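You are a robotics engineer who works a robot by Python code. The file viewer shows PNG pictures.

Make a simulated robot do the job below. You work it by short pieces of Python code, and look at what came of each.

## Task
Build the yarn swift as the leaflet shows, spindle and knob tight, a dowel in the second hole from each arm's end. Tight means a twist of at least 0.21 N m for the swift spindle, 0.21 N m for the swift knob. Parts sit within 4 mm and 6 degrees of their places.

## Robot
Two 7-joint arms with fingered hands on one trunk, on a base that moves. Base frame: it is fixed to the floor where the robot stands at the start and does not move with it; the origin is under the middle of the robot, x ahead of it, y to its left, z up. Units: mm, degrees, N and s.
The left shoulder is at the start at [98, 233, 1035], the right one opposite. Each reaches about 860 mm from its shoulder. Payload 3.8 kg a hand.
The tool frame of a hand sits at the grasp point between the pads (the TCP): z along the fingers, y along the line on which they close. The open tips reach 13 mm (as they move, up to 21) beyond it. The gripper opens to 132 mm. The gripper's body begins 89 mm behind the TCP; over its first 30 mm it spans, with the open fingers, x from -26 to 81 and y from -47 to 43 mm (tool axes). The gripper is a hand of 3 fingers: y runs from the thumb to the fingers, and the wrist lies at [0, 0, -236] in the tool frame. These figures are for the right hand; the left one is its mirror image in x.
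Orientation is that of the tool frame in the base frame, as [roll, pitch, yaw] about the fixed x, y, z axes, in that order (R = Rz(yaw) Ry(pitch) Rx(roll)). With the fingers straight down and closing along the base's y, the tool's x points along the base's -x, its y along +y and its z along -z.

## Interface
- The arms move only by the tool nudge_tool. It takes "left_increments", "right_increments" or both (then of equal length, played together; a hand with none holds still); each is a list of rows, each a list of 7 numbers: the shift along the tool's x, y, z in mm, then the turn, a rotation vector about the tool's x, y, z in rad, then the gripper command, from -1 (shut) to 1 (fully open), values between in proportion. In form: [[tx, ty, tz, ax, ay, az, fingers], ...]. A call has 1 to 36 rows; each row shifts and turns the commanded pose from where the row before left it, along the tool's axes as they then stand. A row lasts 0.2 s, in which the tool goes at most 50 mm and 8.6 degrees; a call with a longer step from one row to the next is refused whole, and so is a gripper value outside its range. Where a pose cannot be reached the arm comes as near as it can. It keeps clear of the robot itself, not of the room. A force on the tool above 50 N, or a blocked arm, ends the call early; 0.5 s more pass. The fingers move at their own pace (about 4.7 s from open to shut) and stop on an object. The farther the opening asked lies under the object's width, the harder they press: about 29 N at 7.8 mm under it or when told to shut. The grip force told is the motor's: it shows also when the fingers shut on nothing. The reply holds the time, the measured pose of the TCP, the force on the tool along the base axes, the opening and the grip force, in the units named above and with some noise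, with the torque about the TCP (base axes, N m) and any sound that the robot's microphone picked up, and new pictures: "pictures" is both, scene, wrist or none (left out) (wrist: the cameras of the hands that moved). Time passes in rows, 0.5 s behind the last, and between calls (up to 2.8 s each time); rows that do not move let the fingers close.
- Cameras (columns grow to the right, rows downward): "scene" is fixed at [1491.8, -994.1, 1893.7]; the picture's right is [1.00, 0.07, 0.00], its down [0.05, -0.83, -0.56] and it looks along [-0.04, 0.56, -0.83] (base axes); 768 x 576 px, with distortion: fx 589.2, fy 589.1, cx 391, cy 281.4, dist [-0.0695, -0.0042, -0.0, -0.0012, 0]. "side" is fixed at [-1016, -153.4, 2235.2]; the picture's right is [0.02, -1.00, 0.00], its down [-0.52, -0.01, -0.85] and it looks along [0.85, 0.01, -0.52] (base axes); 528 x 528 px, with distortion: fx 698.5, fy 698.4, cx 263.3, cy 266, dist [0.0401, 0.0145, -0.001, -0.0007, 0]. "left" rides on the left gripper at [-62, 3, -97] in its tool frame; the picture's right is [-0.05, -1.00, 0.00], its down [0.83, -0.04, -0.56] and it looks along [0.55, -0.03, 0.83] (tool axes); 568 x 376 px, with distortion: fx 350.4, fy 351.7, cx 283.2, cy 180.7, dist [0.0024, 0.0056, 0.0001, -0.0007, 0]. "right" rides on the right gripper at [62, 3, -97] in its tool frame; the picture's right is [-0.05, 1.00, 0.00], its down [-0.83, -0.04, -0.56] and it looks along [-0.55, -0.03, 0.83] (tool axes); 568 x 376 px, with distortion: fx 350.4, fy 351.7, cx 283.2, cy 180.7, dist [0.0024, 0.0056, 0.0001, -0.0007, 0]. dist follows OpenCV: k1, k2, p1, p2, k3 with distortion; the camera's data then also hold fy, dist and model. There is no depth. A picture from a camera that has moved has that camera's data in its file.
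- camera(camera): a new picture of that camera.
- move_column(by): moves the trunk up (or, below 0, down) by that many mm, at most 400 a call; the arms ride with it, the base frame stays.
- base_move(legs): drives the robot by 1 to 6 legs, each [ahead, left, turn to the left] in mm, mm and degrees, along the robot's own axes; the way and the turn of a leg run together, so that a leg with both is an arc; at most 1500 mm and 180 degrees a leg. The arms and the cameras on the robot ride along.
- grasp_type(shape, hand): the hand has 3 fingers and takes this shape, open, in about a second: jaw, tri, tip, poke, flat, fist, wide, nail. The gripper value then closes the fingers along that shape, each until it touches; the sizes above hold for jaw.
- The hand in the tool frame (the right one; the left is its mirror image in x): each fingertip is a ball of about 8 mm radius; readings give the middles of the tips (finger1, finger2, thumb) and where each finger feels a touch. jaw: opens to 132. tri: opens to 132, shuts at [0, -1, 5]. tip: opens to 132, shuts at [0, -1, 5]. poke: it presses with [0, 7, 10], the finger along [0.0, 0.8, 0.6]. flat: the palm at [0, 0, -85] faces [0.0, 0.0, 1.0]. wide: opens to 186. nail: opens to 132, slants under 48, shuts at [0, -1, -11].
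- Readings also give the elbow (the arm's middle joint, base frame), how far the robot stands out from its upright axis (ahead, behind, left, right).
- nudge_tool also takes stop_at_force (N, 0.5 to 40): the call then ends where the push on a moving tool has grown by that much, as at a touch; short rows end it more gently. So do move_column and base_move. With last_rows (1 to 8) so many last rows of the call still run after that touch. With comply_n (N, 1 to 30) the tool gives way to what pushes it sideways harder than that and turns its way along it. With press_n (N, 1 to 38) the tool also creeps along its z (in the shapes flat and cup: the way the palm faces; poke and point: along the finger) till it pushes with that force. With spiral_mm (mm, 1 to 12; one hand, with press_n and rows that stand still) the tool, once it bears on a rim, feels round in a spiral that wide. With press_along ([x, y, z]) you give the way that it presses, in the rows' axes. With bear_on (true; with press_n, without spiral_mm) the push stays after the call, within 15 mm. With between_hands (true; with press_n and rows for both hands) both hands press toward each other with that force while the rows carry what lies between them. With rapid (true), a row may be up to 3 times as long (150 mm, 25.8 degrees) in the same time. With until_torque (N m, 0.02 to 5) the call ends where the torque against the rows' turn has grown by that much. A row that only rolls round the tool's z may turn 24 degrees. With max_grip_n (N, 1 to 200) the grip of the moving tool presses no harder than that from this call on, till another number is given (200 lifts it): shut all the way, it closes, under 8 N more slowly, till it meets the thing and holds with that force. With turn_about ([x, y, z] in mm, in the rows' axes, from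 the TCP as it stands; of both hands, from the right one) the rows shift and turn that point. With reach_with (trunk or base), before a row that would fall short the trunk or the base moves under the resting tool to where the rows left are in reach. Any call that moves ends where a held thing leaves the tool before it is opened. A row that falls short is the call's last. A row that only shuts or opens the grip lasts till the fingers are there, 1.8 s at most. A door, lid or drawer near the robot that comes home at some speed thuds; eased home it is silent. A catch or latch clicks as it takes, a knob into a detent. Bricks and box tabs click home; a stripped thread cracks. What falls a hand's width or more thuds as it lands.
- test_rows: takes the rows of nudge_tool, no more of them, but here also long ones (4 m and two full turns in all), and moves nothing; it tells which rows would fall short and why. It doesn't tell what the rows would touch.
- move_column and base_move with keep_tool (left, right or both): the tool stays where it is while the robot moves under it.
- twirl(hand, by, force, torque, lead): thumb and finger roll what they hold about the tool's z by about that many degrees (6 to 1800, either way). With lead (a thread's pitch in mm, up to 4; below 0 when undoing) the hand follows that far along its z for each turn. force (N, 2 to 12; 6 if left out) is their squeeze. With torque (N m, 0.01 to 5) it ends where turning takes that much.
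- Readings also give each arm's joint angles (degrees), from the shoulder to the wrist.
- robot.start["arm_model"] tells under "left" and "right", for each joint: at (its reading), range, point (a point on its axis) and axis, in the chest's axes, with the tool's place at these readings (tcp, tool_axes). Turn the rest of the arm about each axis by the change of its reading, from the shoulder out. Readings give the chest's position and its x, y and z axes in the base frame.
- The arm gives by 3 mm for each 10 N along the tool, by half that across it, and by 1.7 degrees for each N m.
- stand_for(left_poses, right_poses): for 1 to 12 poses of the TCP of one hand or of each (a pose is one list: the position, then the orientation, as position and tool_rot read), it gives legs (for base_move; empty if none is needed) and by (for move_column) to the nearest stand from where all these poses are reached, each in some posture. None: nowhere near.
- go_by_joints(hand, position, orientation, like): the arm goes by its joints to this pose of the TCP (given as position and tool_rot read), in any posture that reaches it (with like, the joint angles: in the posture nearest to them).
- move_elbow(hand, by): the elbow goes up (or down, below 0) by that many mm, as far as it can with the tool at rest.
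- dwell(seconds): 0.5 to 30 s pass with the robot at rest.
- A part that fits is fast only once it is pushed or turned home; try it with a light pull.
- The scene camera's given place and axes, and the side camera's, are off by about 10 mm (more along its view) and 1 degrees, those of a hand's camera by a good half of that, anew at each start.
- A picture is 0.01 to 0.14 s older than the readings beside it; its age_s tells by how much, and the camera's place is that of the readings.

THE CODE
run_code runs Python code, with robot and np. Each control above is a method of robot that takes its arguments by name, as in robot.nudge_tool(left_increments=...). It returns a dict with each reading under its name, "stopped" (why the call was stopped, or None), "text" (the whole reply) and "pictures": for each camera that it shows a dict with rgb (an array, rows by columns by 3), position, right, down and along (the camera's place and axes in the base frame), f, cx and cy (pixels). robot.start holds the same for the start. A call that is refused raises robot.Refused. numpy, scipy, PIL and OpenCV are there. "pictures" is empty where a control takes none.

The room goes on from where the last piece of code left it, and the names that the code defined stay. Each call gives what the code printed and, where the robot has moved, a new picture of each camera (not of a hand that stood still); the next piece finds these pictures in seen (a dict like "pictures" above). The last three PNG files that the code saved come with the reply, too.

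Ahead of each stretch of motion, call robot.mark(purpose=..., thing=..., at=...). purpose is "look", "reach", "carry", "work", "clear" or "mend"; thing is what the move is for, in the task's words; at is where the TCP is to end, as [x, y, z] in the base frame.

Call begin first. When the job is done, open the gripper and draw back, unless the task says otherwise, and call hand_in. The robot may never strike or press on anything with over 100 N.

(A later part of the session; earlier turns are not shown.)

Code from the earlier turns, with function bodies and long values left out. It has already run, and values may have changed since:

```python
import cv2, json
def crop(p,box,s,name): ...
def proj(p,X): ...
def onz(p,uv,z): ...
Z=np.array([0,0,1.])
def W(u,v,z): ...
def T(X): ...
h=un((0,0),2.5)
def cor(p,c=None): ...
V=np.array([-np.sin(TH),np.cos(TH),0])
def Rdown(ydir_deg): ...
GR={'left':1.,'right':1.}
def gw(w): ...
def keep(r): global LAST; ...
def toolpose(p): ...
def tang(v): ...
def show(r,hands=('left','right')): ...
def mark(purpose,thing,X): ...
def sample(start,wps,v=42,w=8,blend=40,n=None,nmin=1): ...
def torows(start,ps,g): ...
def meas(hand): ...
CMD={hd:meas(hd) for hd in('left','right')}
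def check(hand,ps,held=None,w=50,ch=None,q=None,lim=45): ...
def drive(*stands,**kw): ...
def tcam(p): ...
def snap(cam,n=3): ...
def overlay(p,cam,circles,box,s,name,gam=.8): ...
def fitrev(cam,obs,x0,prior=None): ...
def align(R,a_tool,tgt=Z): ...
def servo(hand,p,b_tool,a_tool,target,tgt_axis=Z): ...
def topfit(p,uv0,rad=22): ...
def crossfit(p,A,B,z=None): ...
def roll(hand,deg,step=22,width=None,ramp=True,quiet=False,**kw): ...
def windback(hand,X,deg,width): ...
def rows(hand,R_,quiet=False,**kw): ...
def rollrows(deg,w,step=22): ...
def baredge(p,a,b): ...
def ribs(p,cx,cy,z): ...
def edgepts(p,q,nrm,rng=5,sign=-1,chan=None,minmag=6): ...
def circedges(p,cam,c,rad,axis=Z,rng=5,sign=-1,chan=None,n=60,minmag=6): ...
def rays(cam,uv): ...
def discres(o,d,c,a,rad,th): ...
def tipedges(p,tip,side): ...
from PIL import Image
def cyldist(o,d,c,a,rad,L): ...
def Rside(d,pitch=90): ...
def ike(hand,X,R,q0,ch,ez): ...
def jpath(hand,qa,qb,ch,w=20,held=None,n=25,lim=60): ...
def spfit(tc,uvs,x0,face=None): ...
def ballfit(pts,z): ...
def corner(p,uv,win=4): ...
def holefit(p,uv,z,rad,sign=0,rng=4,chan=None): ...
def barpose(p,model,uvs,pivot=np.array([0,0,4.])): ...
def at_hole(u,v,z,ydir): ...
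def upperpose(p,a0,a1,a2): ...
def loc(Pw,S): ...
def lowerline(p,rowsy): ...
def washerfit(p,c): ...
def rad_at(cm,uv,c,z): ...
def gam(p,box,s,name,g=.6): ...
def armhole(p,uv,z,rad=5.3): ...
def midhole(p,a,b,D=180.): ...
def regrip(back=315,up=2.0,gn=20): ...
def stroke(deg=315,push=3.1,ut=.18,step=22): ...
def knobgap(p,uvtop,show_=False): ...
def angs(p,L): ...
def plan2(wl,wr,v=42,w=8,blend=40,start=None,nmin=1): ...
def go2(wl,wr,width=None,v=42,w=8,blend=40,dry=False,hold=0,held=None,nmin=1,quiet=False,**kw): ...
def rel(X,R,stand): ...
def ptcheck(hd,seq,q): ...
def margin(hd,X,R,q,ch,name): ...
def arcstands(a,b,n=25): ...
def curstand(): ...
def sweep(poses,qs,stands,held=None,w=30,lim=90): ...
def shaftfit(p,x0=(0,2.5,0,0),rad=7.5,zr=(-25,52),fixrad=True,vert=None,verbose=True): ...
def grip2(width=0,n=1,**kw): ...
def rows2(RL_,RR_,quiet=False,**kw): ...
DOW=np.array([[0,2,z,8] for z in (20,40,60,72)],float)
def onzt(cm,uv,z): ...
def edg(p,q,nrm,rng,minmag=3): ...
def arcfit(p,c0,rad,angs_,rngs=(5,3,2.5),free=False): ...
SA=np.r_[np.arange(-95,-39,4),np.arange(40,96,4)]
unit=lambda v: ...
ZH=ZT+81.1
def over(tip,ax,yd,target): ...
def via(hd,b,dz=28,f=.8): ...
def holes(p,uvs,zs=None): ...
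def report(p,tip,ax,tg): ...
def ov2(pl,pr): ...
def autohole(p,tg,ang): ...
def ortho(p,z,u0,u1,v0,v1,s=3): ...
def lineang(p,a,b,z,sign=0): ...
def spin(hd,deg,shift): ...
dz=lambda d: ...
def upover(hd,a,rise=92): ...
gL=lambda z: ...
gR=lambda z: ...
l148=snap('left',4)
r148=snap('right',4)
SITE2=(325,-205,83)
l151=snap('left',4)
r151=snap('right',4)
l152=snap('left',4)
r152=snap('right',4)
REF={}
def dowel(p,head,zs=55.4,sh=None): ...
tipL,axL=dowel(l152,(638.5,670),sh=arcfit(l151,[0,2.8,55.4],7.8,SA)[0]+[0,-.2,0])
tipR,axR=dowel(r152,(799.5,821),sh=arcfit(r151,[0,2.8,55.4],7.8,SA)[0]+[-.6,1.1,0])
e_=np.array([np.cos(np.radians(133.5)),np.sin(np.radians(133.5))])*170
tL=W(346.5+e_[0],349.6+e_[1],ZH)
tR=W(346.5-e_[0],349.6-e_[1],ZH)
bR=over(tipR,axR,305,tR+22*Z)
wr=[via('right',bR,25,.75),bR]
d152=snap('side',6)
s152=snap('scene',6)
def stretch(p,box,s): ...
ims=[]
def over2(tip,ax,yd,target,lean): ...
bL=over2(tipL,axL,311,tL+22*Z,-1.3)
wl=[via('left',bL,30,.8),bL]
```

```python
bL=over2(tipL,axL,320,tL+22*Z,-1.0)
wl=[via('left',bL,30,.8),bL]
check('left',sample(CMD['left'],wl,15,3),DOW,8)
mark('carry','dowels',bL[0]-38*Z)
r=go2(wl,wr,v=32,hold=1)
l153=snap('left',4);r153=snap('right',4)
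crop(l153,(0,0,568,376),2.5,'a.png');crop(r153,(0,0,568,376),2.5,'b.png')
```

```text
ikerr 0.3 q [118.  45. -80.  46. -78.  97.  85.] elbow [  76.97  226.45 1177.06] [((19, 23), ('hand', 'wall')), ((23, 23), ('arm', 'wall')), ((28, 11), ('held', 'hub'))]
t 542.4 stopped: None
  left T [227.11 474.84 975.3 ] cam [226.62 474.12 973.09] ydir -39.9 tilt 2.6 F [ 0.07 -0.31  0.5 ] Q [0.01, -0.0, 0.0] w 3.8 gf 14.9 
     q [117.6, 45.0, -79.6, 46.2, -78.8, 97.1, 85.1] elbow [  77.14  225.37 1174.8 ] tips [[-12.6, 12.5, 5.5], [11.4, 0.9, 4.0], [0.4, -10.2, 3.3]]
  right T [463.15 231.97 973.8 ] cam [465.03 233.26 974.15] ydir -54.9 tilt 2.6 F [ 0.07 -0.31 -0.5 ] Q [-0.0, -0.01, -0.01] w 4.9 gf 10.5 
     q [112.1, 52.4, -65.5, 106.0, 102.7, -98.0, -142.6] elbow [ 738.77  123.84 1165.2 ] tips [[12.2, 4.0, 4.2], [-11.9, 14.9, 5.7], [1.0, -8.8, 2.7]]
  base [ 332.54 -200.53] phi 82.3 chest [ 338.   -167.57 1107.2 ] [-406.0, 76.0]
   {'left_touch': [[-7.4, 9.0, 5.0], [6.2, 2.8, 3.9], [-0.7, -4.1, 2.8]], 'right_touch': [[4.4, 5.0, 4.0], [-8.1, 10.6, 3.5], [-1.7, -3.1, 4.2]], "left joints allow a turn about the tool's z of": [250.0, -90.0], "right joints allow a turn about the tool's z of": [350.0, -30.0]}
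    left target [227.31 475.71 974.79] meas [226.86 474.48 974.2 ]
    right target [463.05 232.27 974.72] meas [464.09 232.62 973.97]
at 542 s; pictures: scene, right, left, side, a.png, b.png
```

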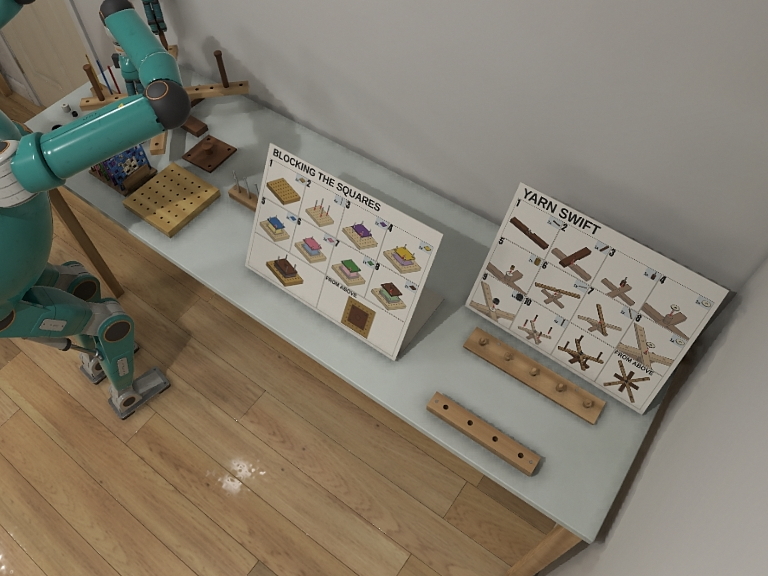

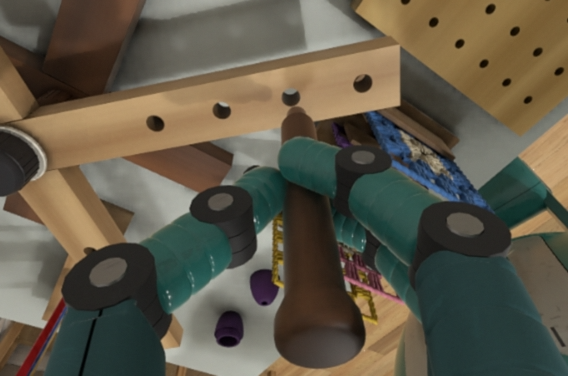

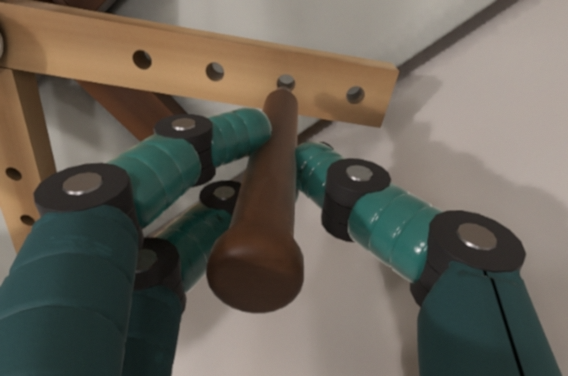

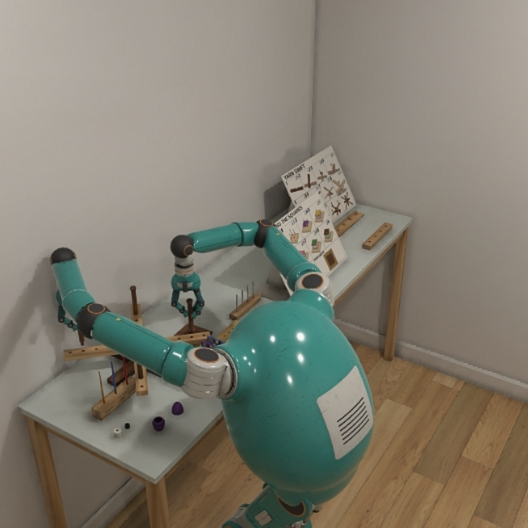

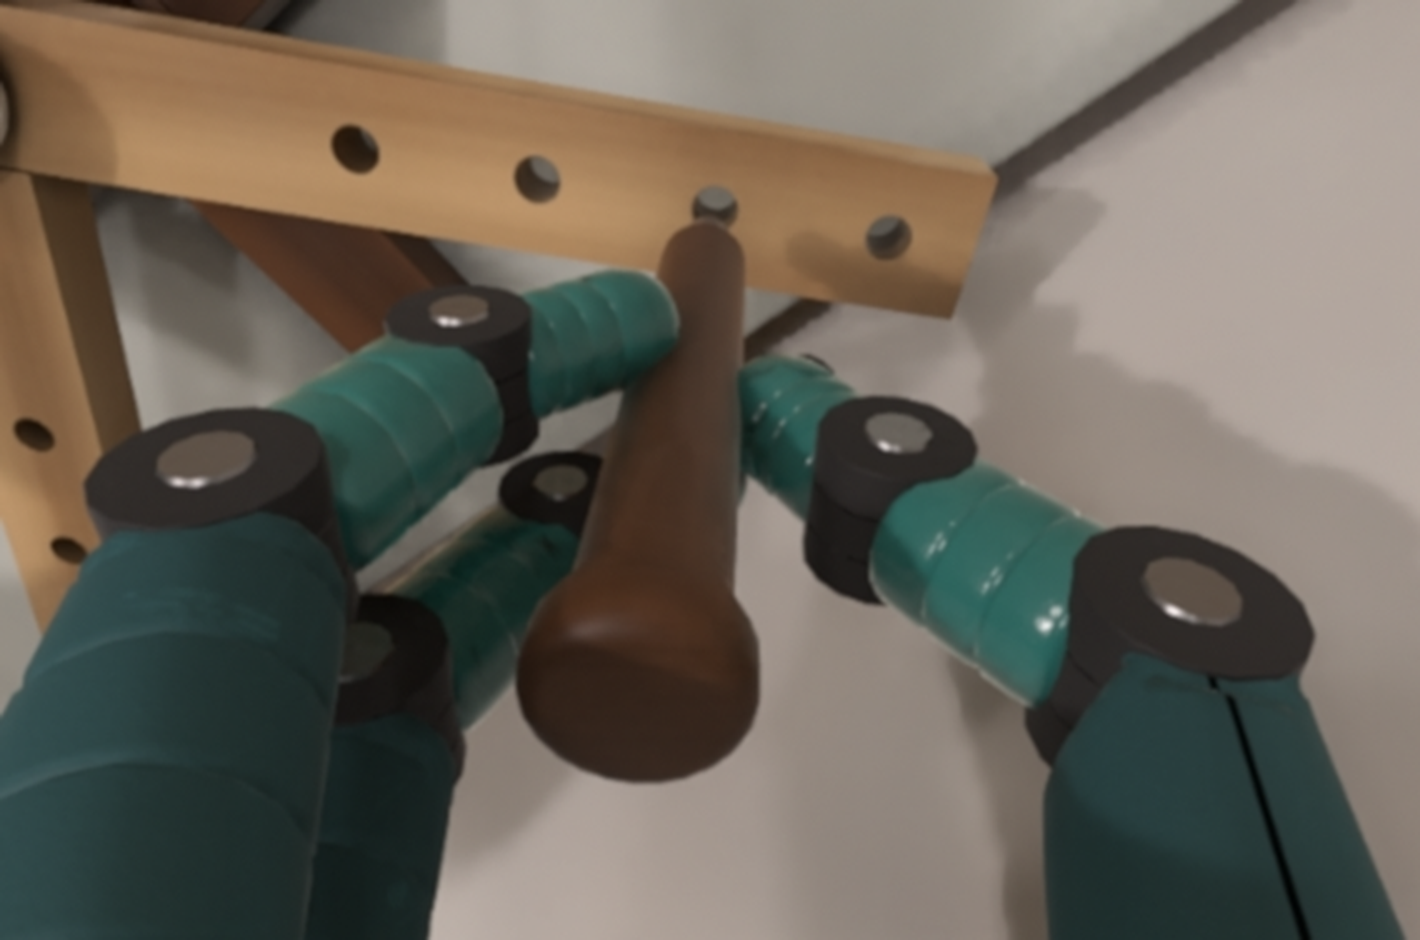

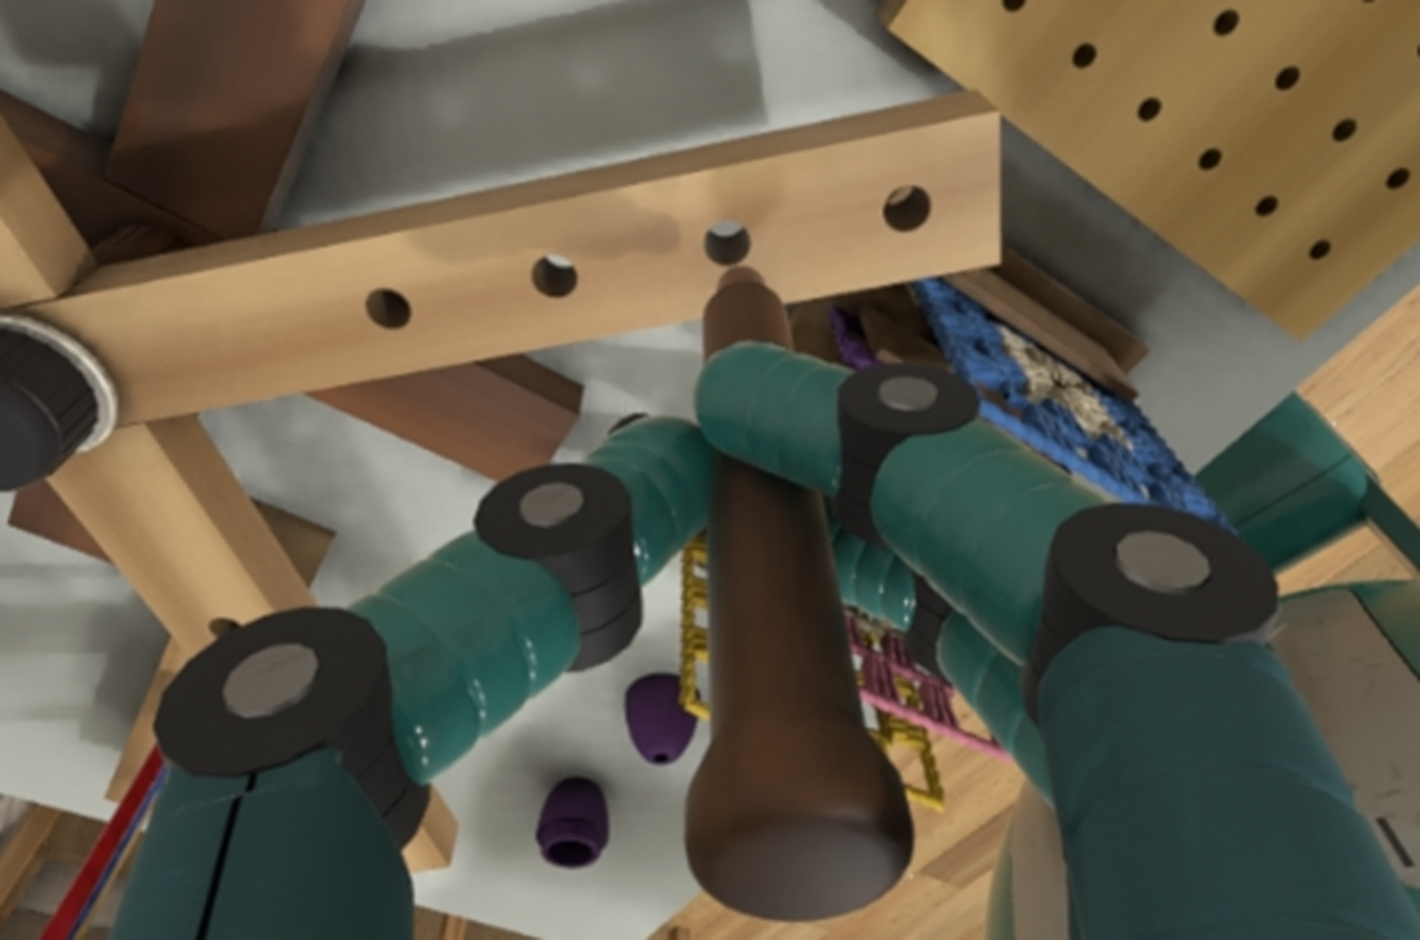

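```python
holes(l153,[(888,237),(715,207),(537,179),(355,149)]);holes(r153,[(907,208),(727,242),(555,276),(388,308)])
tL=midhole(l153,(888,237),(537,179),80);tR=midhole(r153,(907,208),(555,276),80)
tipL,axL=dowel(l153,(638.5,672));tipR,axR=dowel(r153,(799.5,820))
report(l153,tipL,axL,tL);report(r153,tipR,axR,tR)
def halfservo(hd,p,tip,tg):
    X,R=servo(hd,p,tip,None,tg);return (X+tg-R@tip)/2,R
assert abs(tL[2]-ZH)<3 and abs(tR[2]-ZH)<3
r=go2([halfservo('left',l153,tipL,tL+4*Z)],[halfservo('right',r153,tipR,tR+4*Z)],v=8,hold=1,quiet=True)
l154=snap('left',4);r154=snap('right',4)
tL=autohole(l154,tL,133.5);tR=autohole(r154,tR,133.5)
report(l154,tipL,axL,tL);report(r154,tipR,axR,tR);ov2(l154,r154)
```

```text
left [[200.78, 500.33], [228.25, 471.65], [255.76, 443.0], [283.41, 414.27]] [5.06, 5.11, 5.06, 5.05] [39.71, 39.72, 39.88]
right [[491.59, 199.07], [464.01, 228.06], [436.52, 257.04], [409.09, 285.94]] [5.16, 5.11, 5.1, 5.04] [40.02, 39.94, 39.84]
5.06 5.06
5.16 5.1
  shoulder (array([-0.54,  1.58, 55.4 ]), 7.8, 28, np.float64(0.05)) head [ -2.97   6.69 -46.8 ] tip [-0.19  0.85 70.08] tilt [-1.36  2.86]
  shoulder (array([-1.32,  3.97, 55.4 ]), 7.8, 27, np.float64(0.06)) head [ -4.67   6.21 -46.8 ] tip [-0.84  3.64 70.09] tilt [-1.88  1.26]
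left hole [228.56 471.97 881.42] hole-tip uvz [ -0.07   1.13 -22.81] tool [ 0.82 -0.78 -0.05] axis tilt [ 0.3  -0.47]
right hole [464.03 228.03 882.71] hole-tip uvz [ -0.65   1.85 -21.37] tool [ 0.53 -1.88 -0.07] axis tilt [-0.14  0.32]
5.06 5.09
5.13 5.15
left hole [229.49 472.72 881.21] hole-tip uvz [-0.38 -0.26 -4.1 ] tool [-0.44 -0.13  0.  ] axis tilt [ 0.28 -0.48]
right hole [463.81 227.47 883.2 ] hole-tip uvz [ 0.8  -0.28 -3.24] tool [0.5  0.69 0.  ] axis tilt [-0.13  0.32]
at 544 s; pictures: scene, right, left, side, a.png
```

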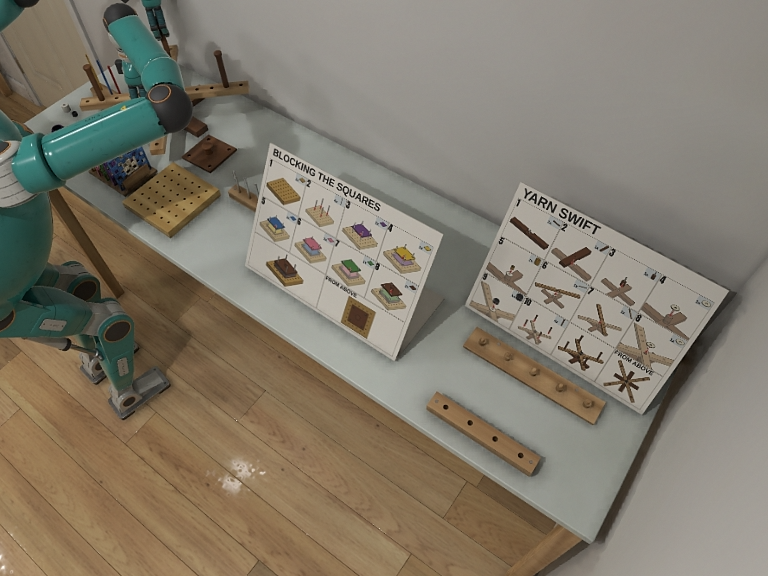

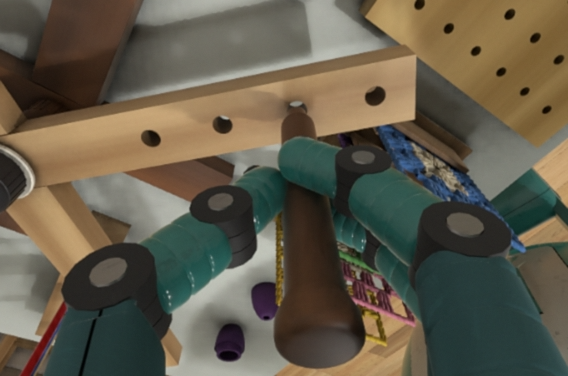

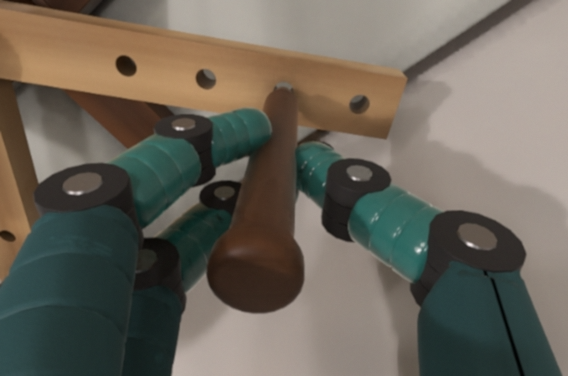

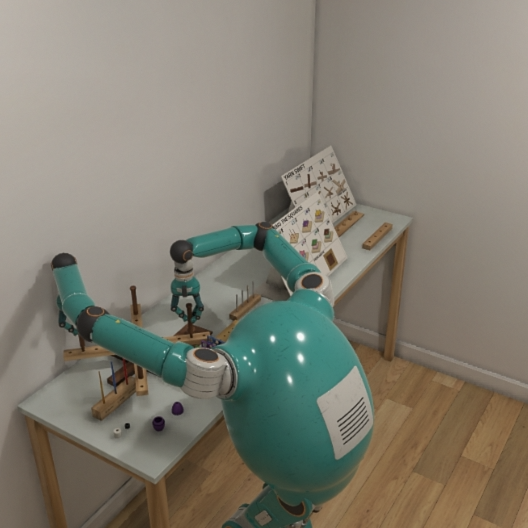

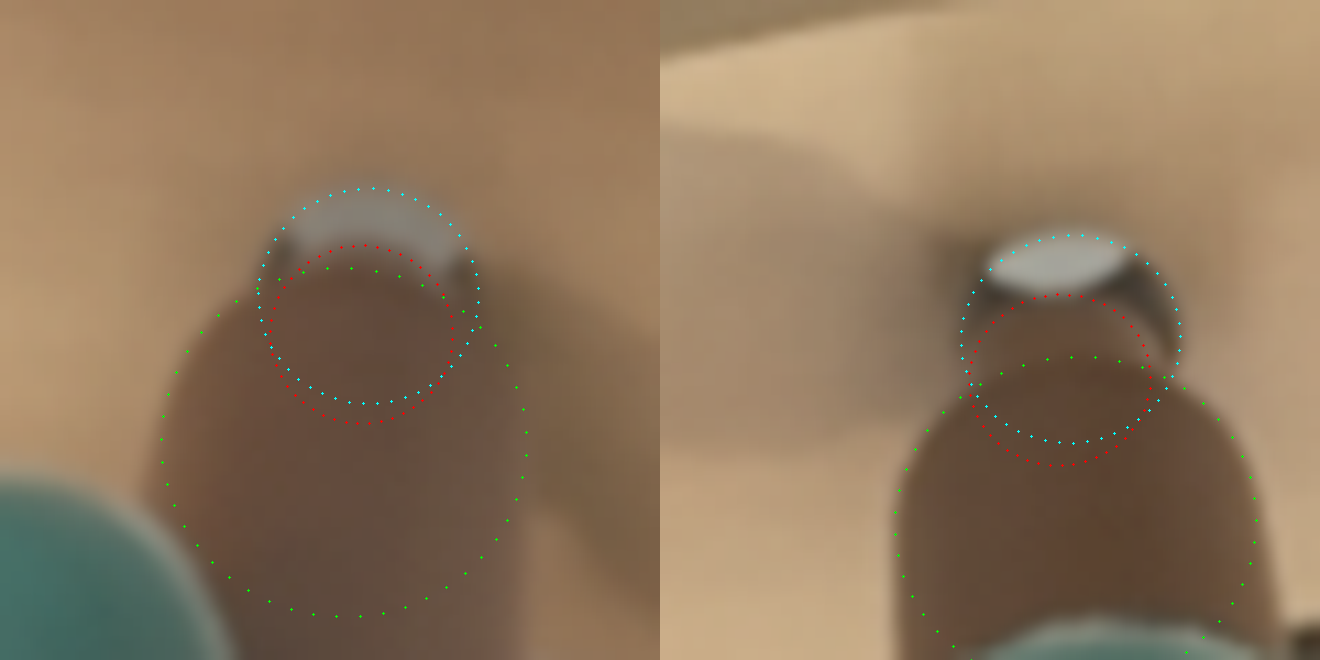

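```python
wl=[servo('left',l154,tipL,None,tL+z*Z) for z in (2,-16.3)];wr=[servo('right',r154,tipR,None,tR+z*Z) for z in (2,-16.3)]
mark('work','dowels',wl[-1][0])
r=go2(wl,wr,v=2.2,blend=0,hold=2,stop_at_force=5)
l155=snap('left',4);r155=snap('right',4)
crop(l155,(0,0,568,376),2.5,'b.png');crop(r155,(0,0,568,376),2.5,'c.png')
tL=autohole(l155,tL,133.5);tR=autohole(r155,tR,133.5)
report(l155,tipL,axL,tL);report(r155,tipR,axR,tR);ov2(l155,r155);print(tang(tL-tR),T((tL+tR)/2))
```

```text
t 546.5 stopped: None
  left T [225.32 475.86 935.2 ] cam [225.04 475.45 935.64] ydir -39.9 tilt 2.5 F [-0.67 -0.05  2.1 ] Q [0.01, -0.04, -0.03] w 3.7 gf 14.6 
     q [114.0, 45.5, -79.9, 49.0, -79.6, 93.3, 86.1] elbow [  72.33  230.05 1157.  ] tips [[-12.6, 12.5, 5.5], [13.0, 2.0, 5.3], [0.4, -10.2, 3.3]]
  right T [465.19 234.02 938.3 ] cam [465.04 233.5  939.05] ydir -54.9 tilt 2.6 F [-0.31  0.51  1.3 ] Q [0.01, -0.01, -0.04] w 4.9 gf 10.6 
     q [108.3, 51.7, -67.0, 107.1, 98.7, -95.2, -142.7] elbow [ 743.71  126.7  1143.5 ] tips [[12.2, 4.0, 4.2], [-11.9, 14.9, 5.7], [1.0, -8.8, 2.7]]
  base [ 332.63 -200.47] phi 82.3 chest [ 337.91 -167.62 1107.3 ] [-406.0, 76.0]
   {'left_mean force': [-0.25, 0.0, 1.8], 'left_touch': [[-8.4, 9.1, 5.3], [5.5, 3.4, 2.5], [-1.2, -3.8, 2.8]], 'right_mean force': [-0.69, 0.77, 1.51], 'right_touch': [[4.7, 4.6, 4.9], [-8.5, 11.1, 3.9], [-2.0, -2.6, 3.8]], "left joints allow a turn about the tool's z of": [250.0, -90.0], "right joints allow a turn about the tool's z of": [320.0, -30.0]}
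    left target [226.6  475.94 935.29] meas [225.18 475.65 935.42]
    right target [463.96 233.92 937.45] meas [465.11 233.76 938.68]
5.05 5.11
5.17 5.2
left hole [227.26 472.04 881.18] hole-tip uvz [ 0.21 -0.07 15.73] tool [0.08 0.2  0.01] axis tilt [ 0.21 -0.55]
right hole [466.02 228.   884.41] hole-tip uvz [ 0.4   0.66 15.62] tool [ 0.71 -0.31 -0.03] axis tilt [-0.08  0.31]
134.3731257661026 [346.64 350.02 882.8 ]
at 547 s; pictures: scene, right, left, side, b.png, c.png, a.png
```

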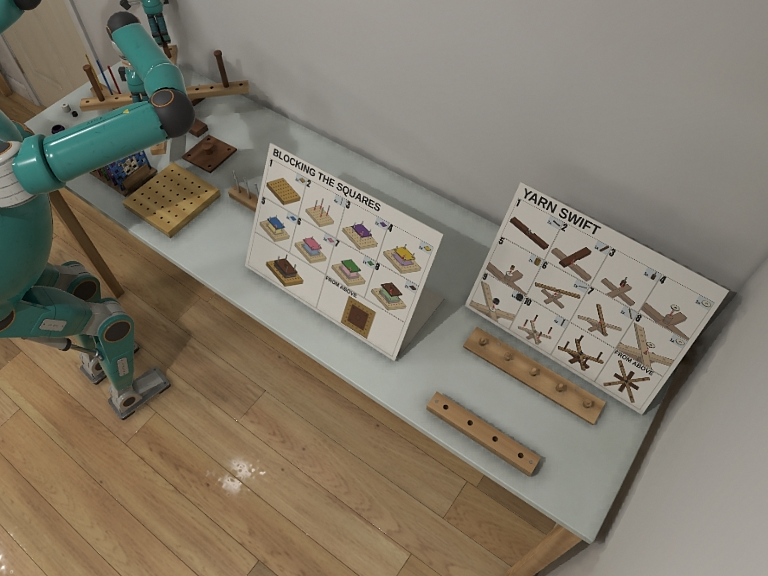

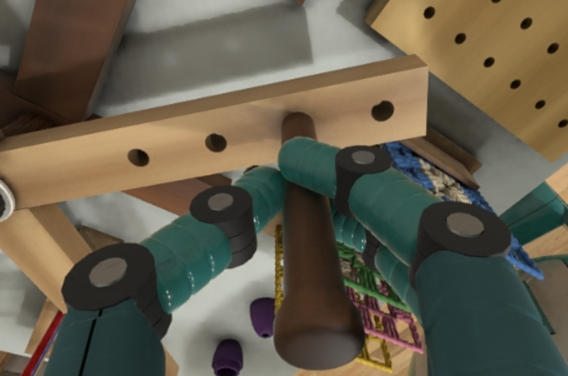

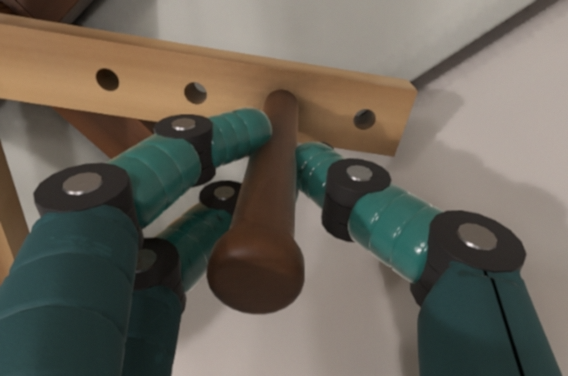

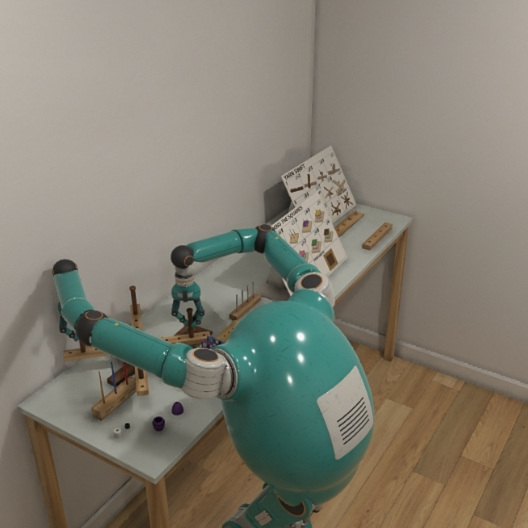

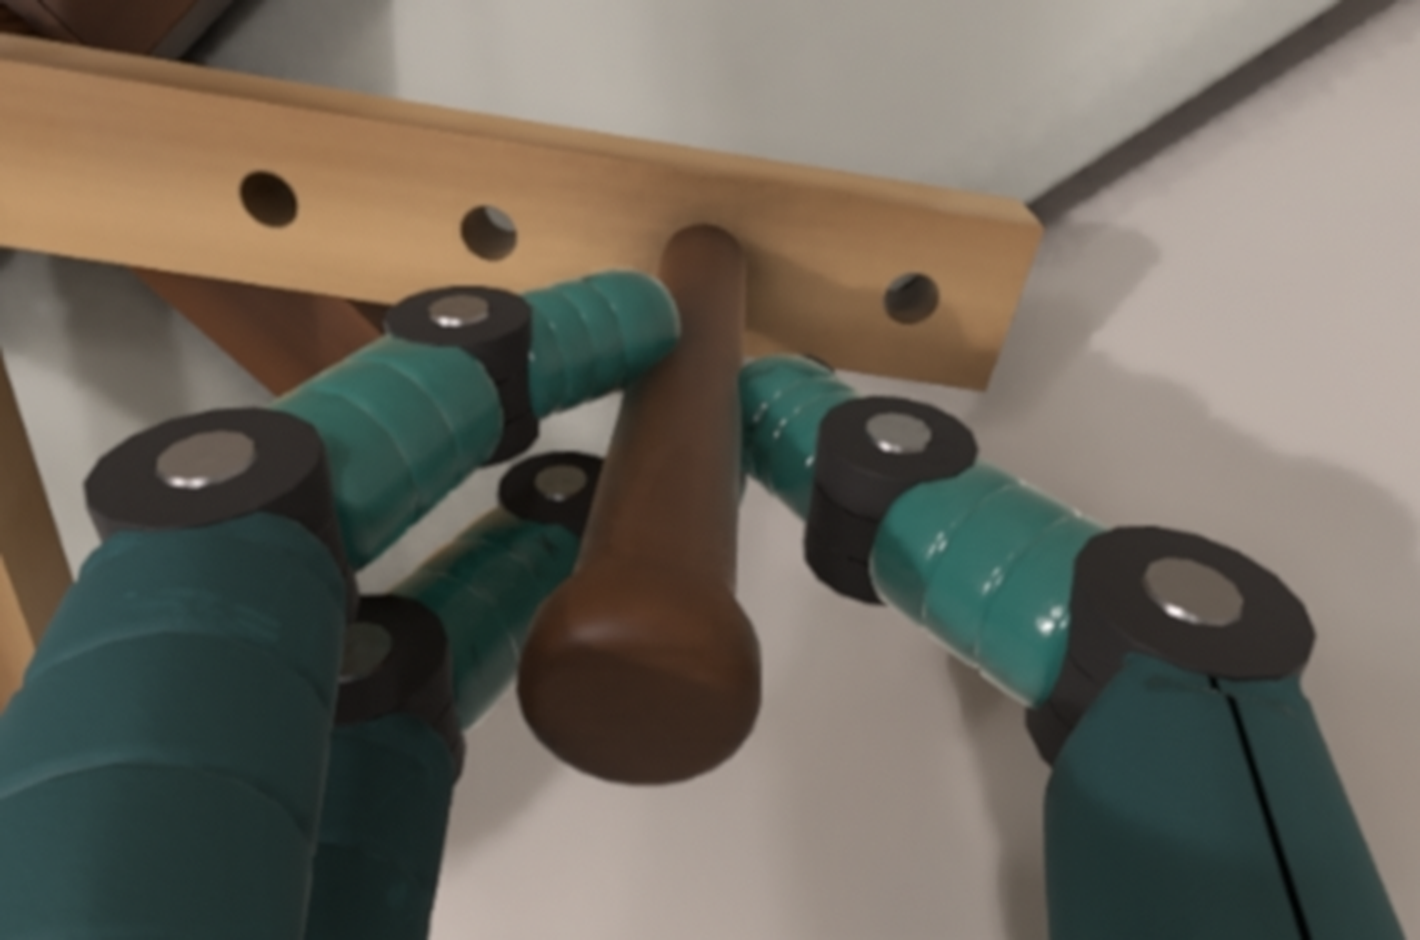

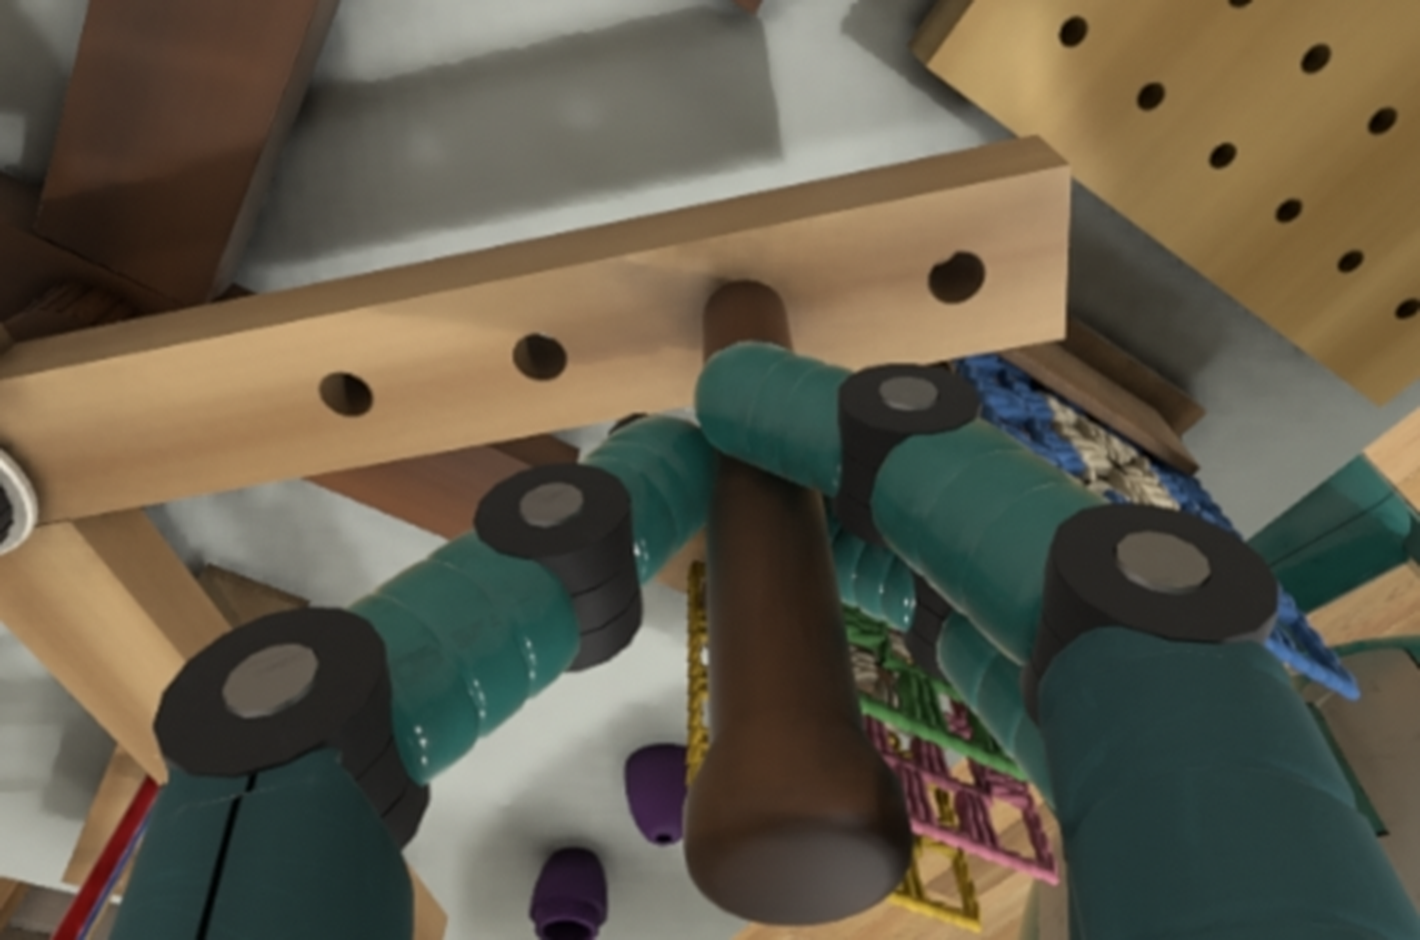

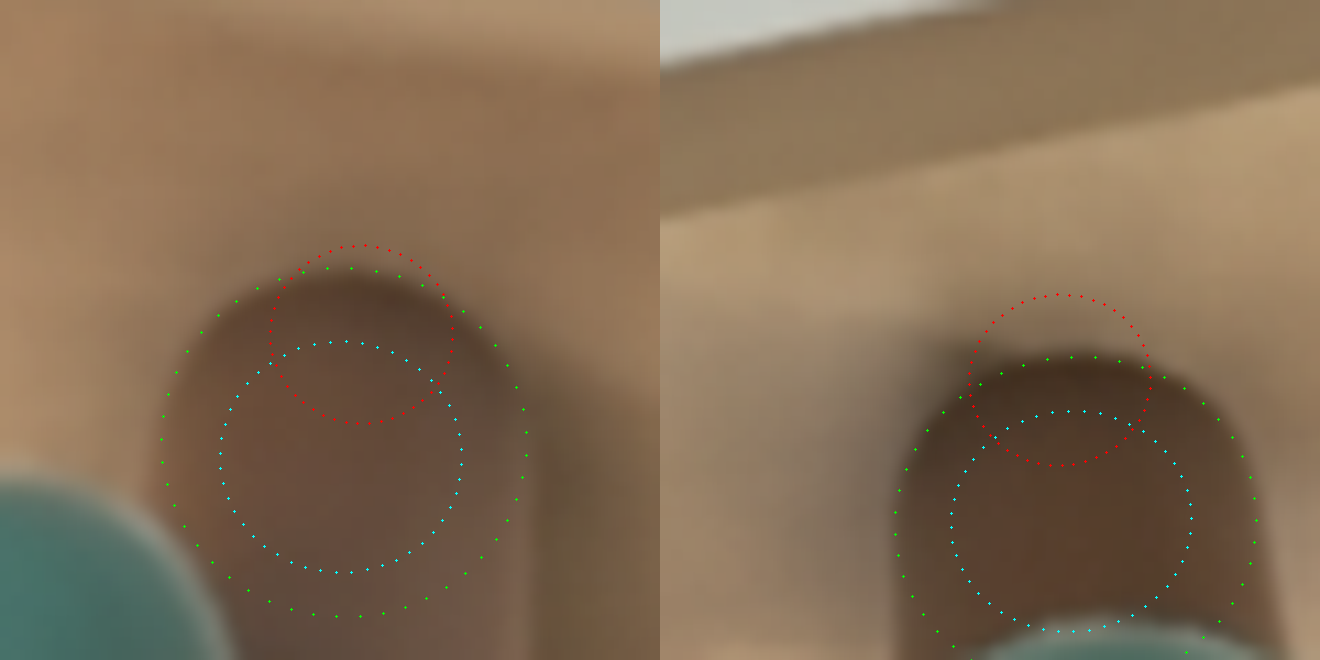

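```python
HUB=(tL+tR)/2
pL,pR=spin('left',-.35,-2.5*Z),spin('right',-.35,-4.7*Z);eL,eR=spin('left',-.35,1.9*Z),spin('right',-.35,-.3*Z)
r=go2([pL],[pR],v=3,hold=2,quiet=True)
print(r['stopped'],r.get('left_mean force'),r.get('right_mean force'),[T(meas(hd)[0]) for hd in CMD])
l156=snap('left',3);r156=snap('right',3)
tL=autohole(l156,tL,134);tR=autohole(r156,tR,134);report(l156,tipL,axL,tL);report(r156,tipR,axR,tR);print(tang(tL-tR))
mark('clear','dowels',eL[0]+98*Z)
RW={hd+'_increments':torows(CMD[hd],[((CMD[hd][0]+e_[0])/2,e_[1]),e_,e_],[-1,-1,gw(38)]) for hd,e_ in (('left',eL),('right',eR))}
r=keep(robot.nudge_tool(**RW));CMD['left'],CMD['right']=eL,eR;GR['left']=GR['right']=gw(38);show(r)
l157=snap('left',4);r157=snap('right',4)
crop(l157,(0,0,568,376),2.5,'b.png');crop(r157,(0,0,568,376),2.5,'c.png')
```

```text
None [-0.34, -0.03, 6.66] [0.06, 0.14, 7.41] [array([227.25, 476.39, 935.94]), array([463.04, 233.22, 935.77])]
5.08 5.12
5.12 5.12
left hole [229.2  472.42 882.46] hole-tip uvz [ 0.1  -0.41 16.48] tool [-0.25  0.34  0.02] axis tilt [ 0.23 -0.53]
right hole [464.23 227.68 882.73] hole-tip uvz [ 0.87  0.69 16.87] tool [ 1.11 -0.07 -0.04] axis tilt [0.03 0.15]
133.84012262945382
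t 549.5 stopped: None
  left T [227.74 477.09 936.7 ] cam [226.96 475.54 937.47] ydir -39.9 tilt 2.6 F [-0.17 -0.69  0.2 ] Q [0.04, -0.0, 0.02] w 37.9 gf 0.0 
     q [114.3, 45.1, -79.9, 48.2, -79.7, 93.5, 85.9] elbow [  71.11  228.97 1157.4 ] tips [[-12.3, 27.6, 5.1], [12.0, 26.8, 5.4], [0.2, -27.8, 4.1]]
  right T [462.53 233.58 936.6 ] cam [464.4  232.68 937.04] ydir -55.4 tilt 2.5 F [-0.39 -0.12  0.7 ] Q [0.04, -0.0, -0.01] w 38.4 gf 0.0 
     q [108.2, 51.6, -67.0, 107.4, 98.5, -95.1, -141.9] elbow [ 740.28  125.8  1141.5 ] tips [[12.0, 26.9, 5.1], [-11.0, 27.5, 4.9], [0.5, -27.7, 3.9]]
  base [ 332.54 -200.53] phi 82.3 chest [ 337.59 -167.47 1107.  ] [-406.0, 76.0]
   {"left joints allow a turn about the tool's z of": [250.0, -90.0], "right joints allow a turn about the tool's z of": [320.0, -30.0]}
at 550 s; pictures: scene, right, left, side, b.png, c.png
```

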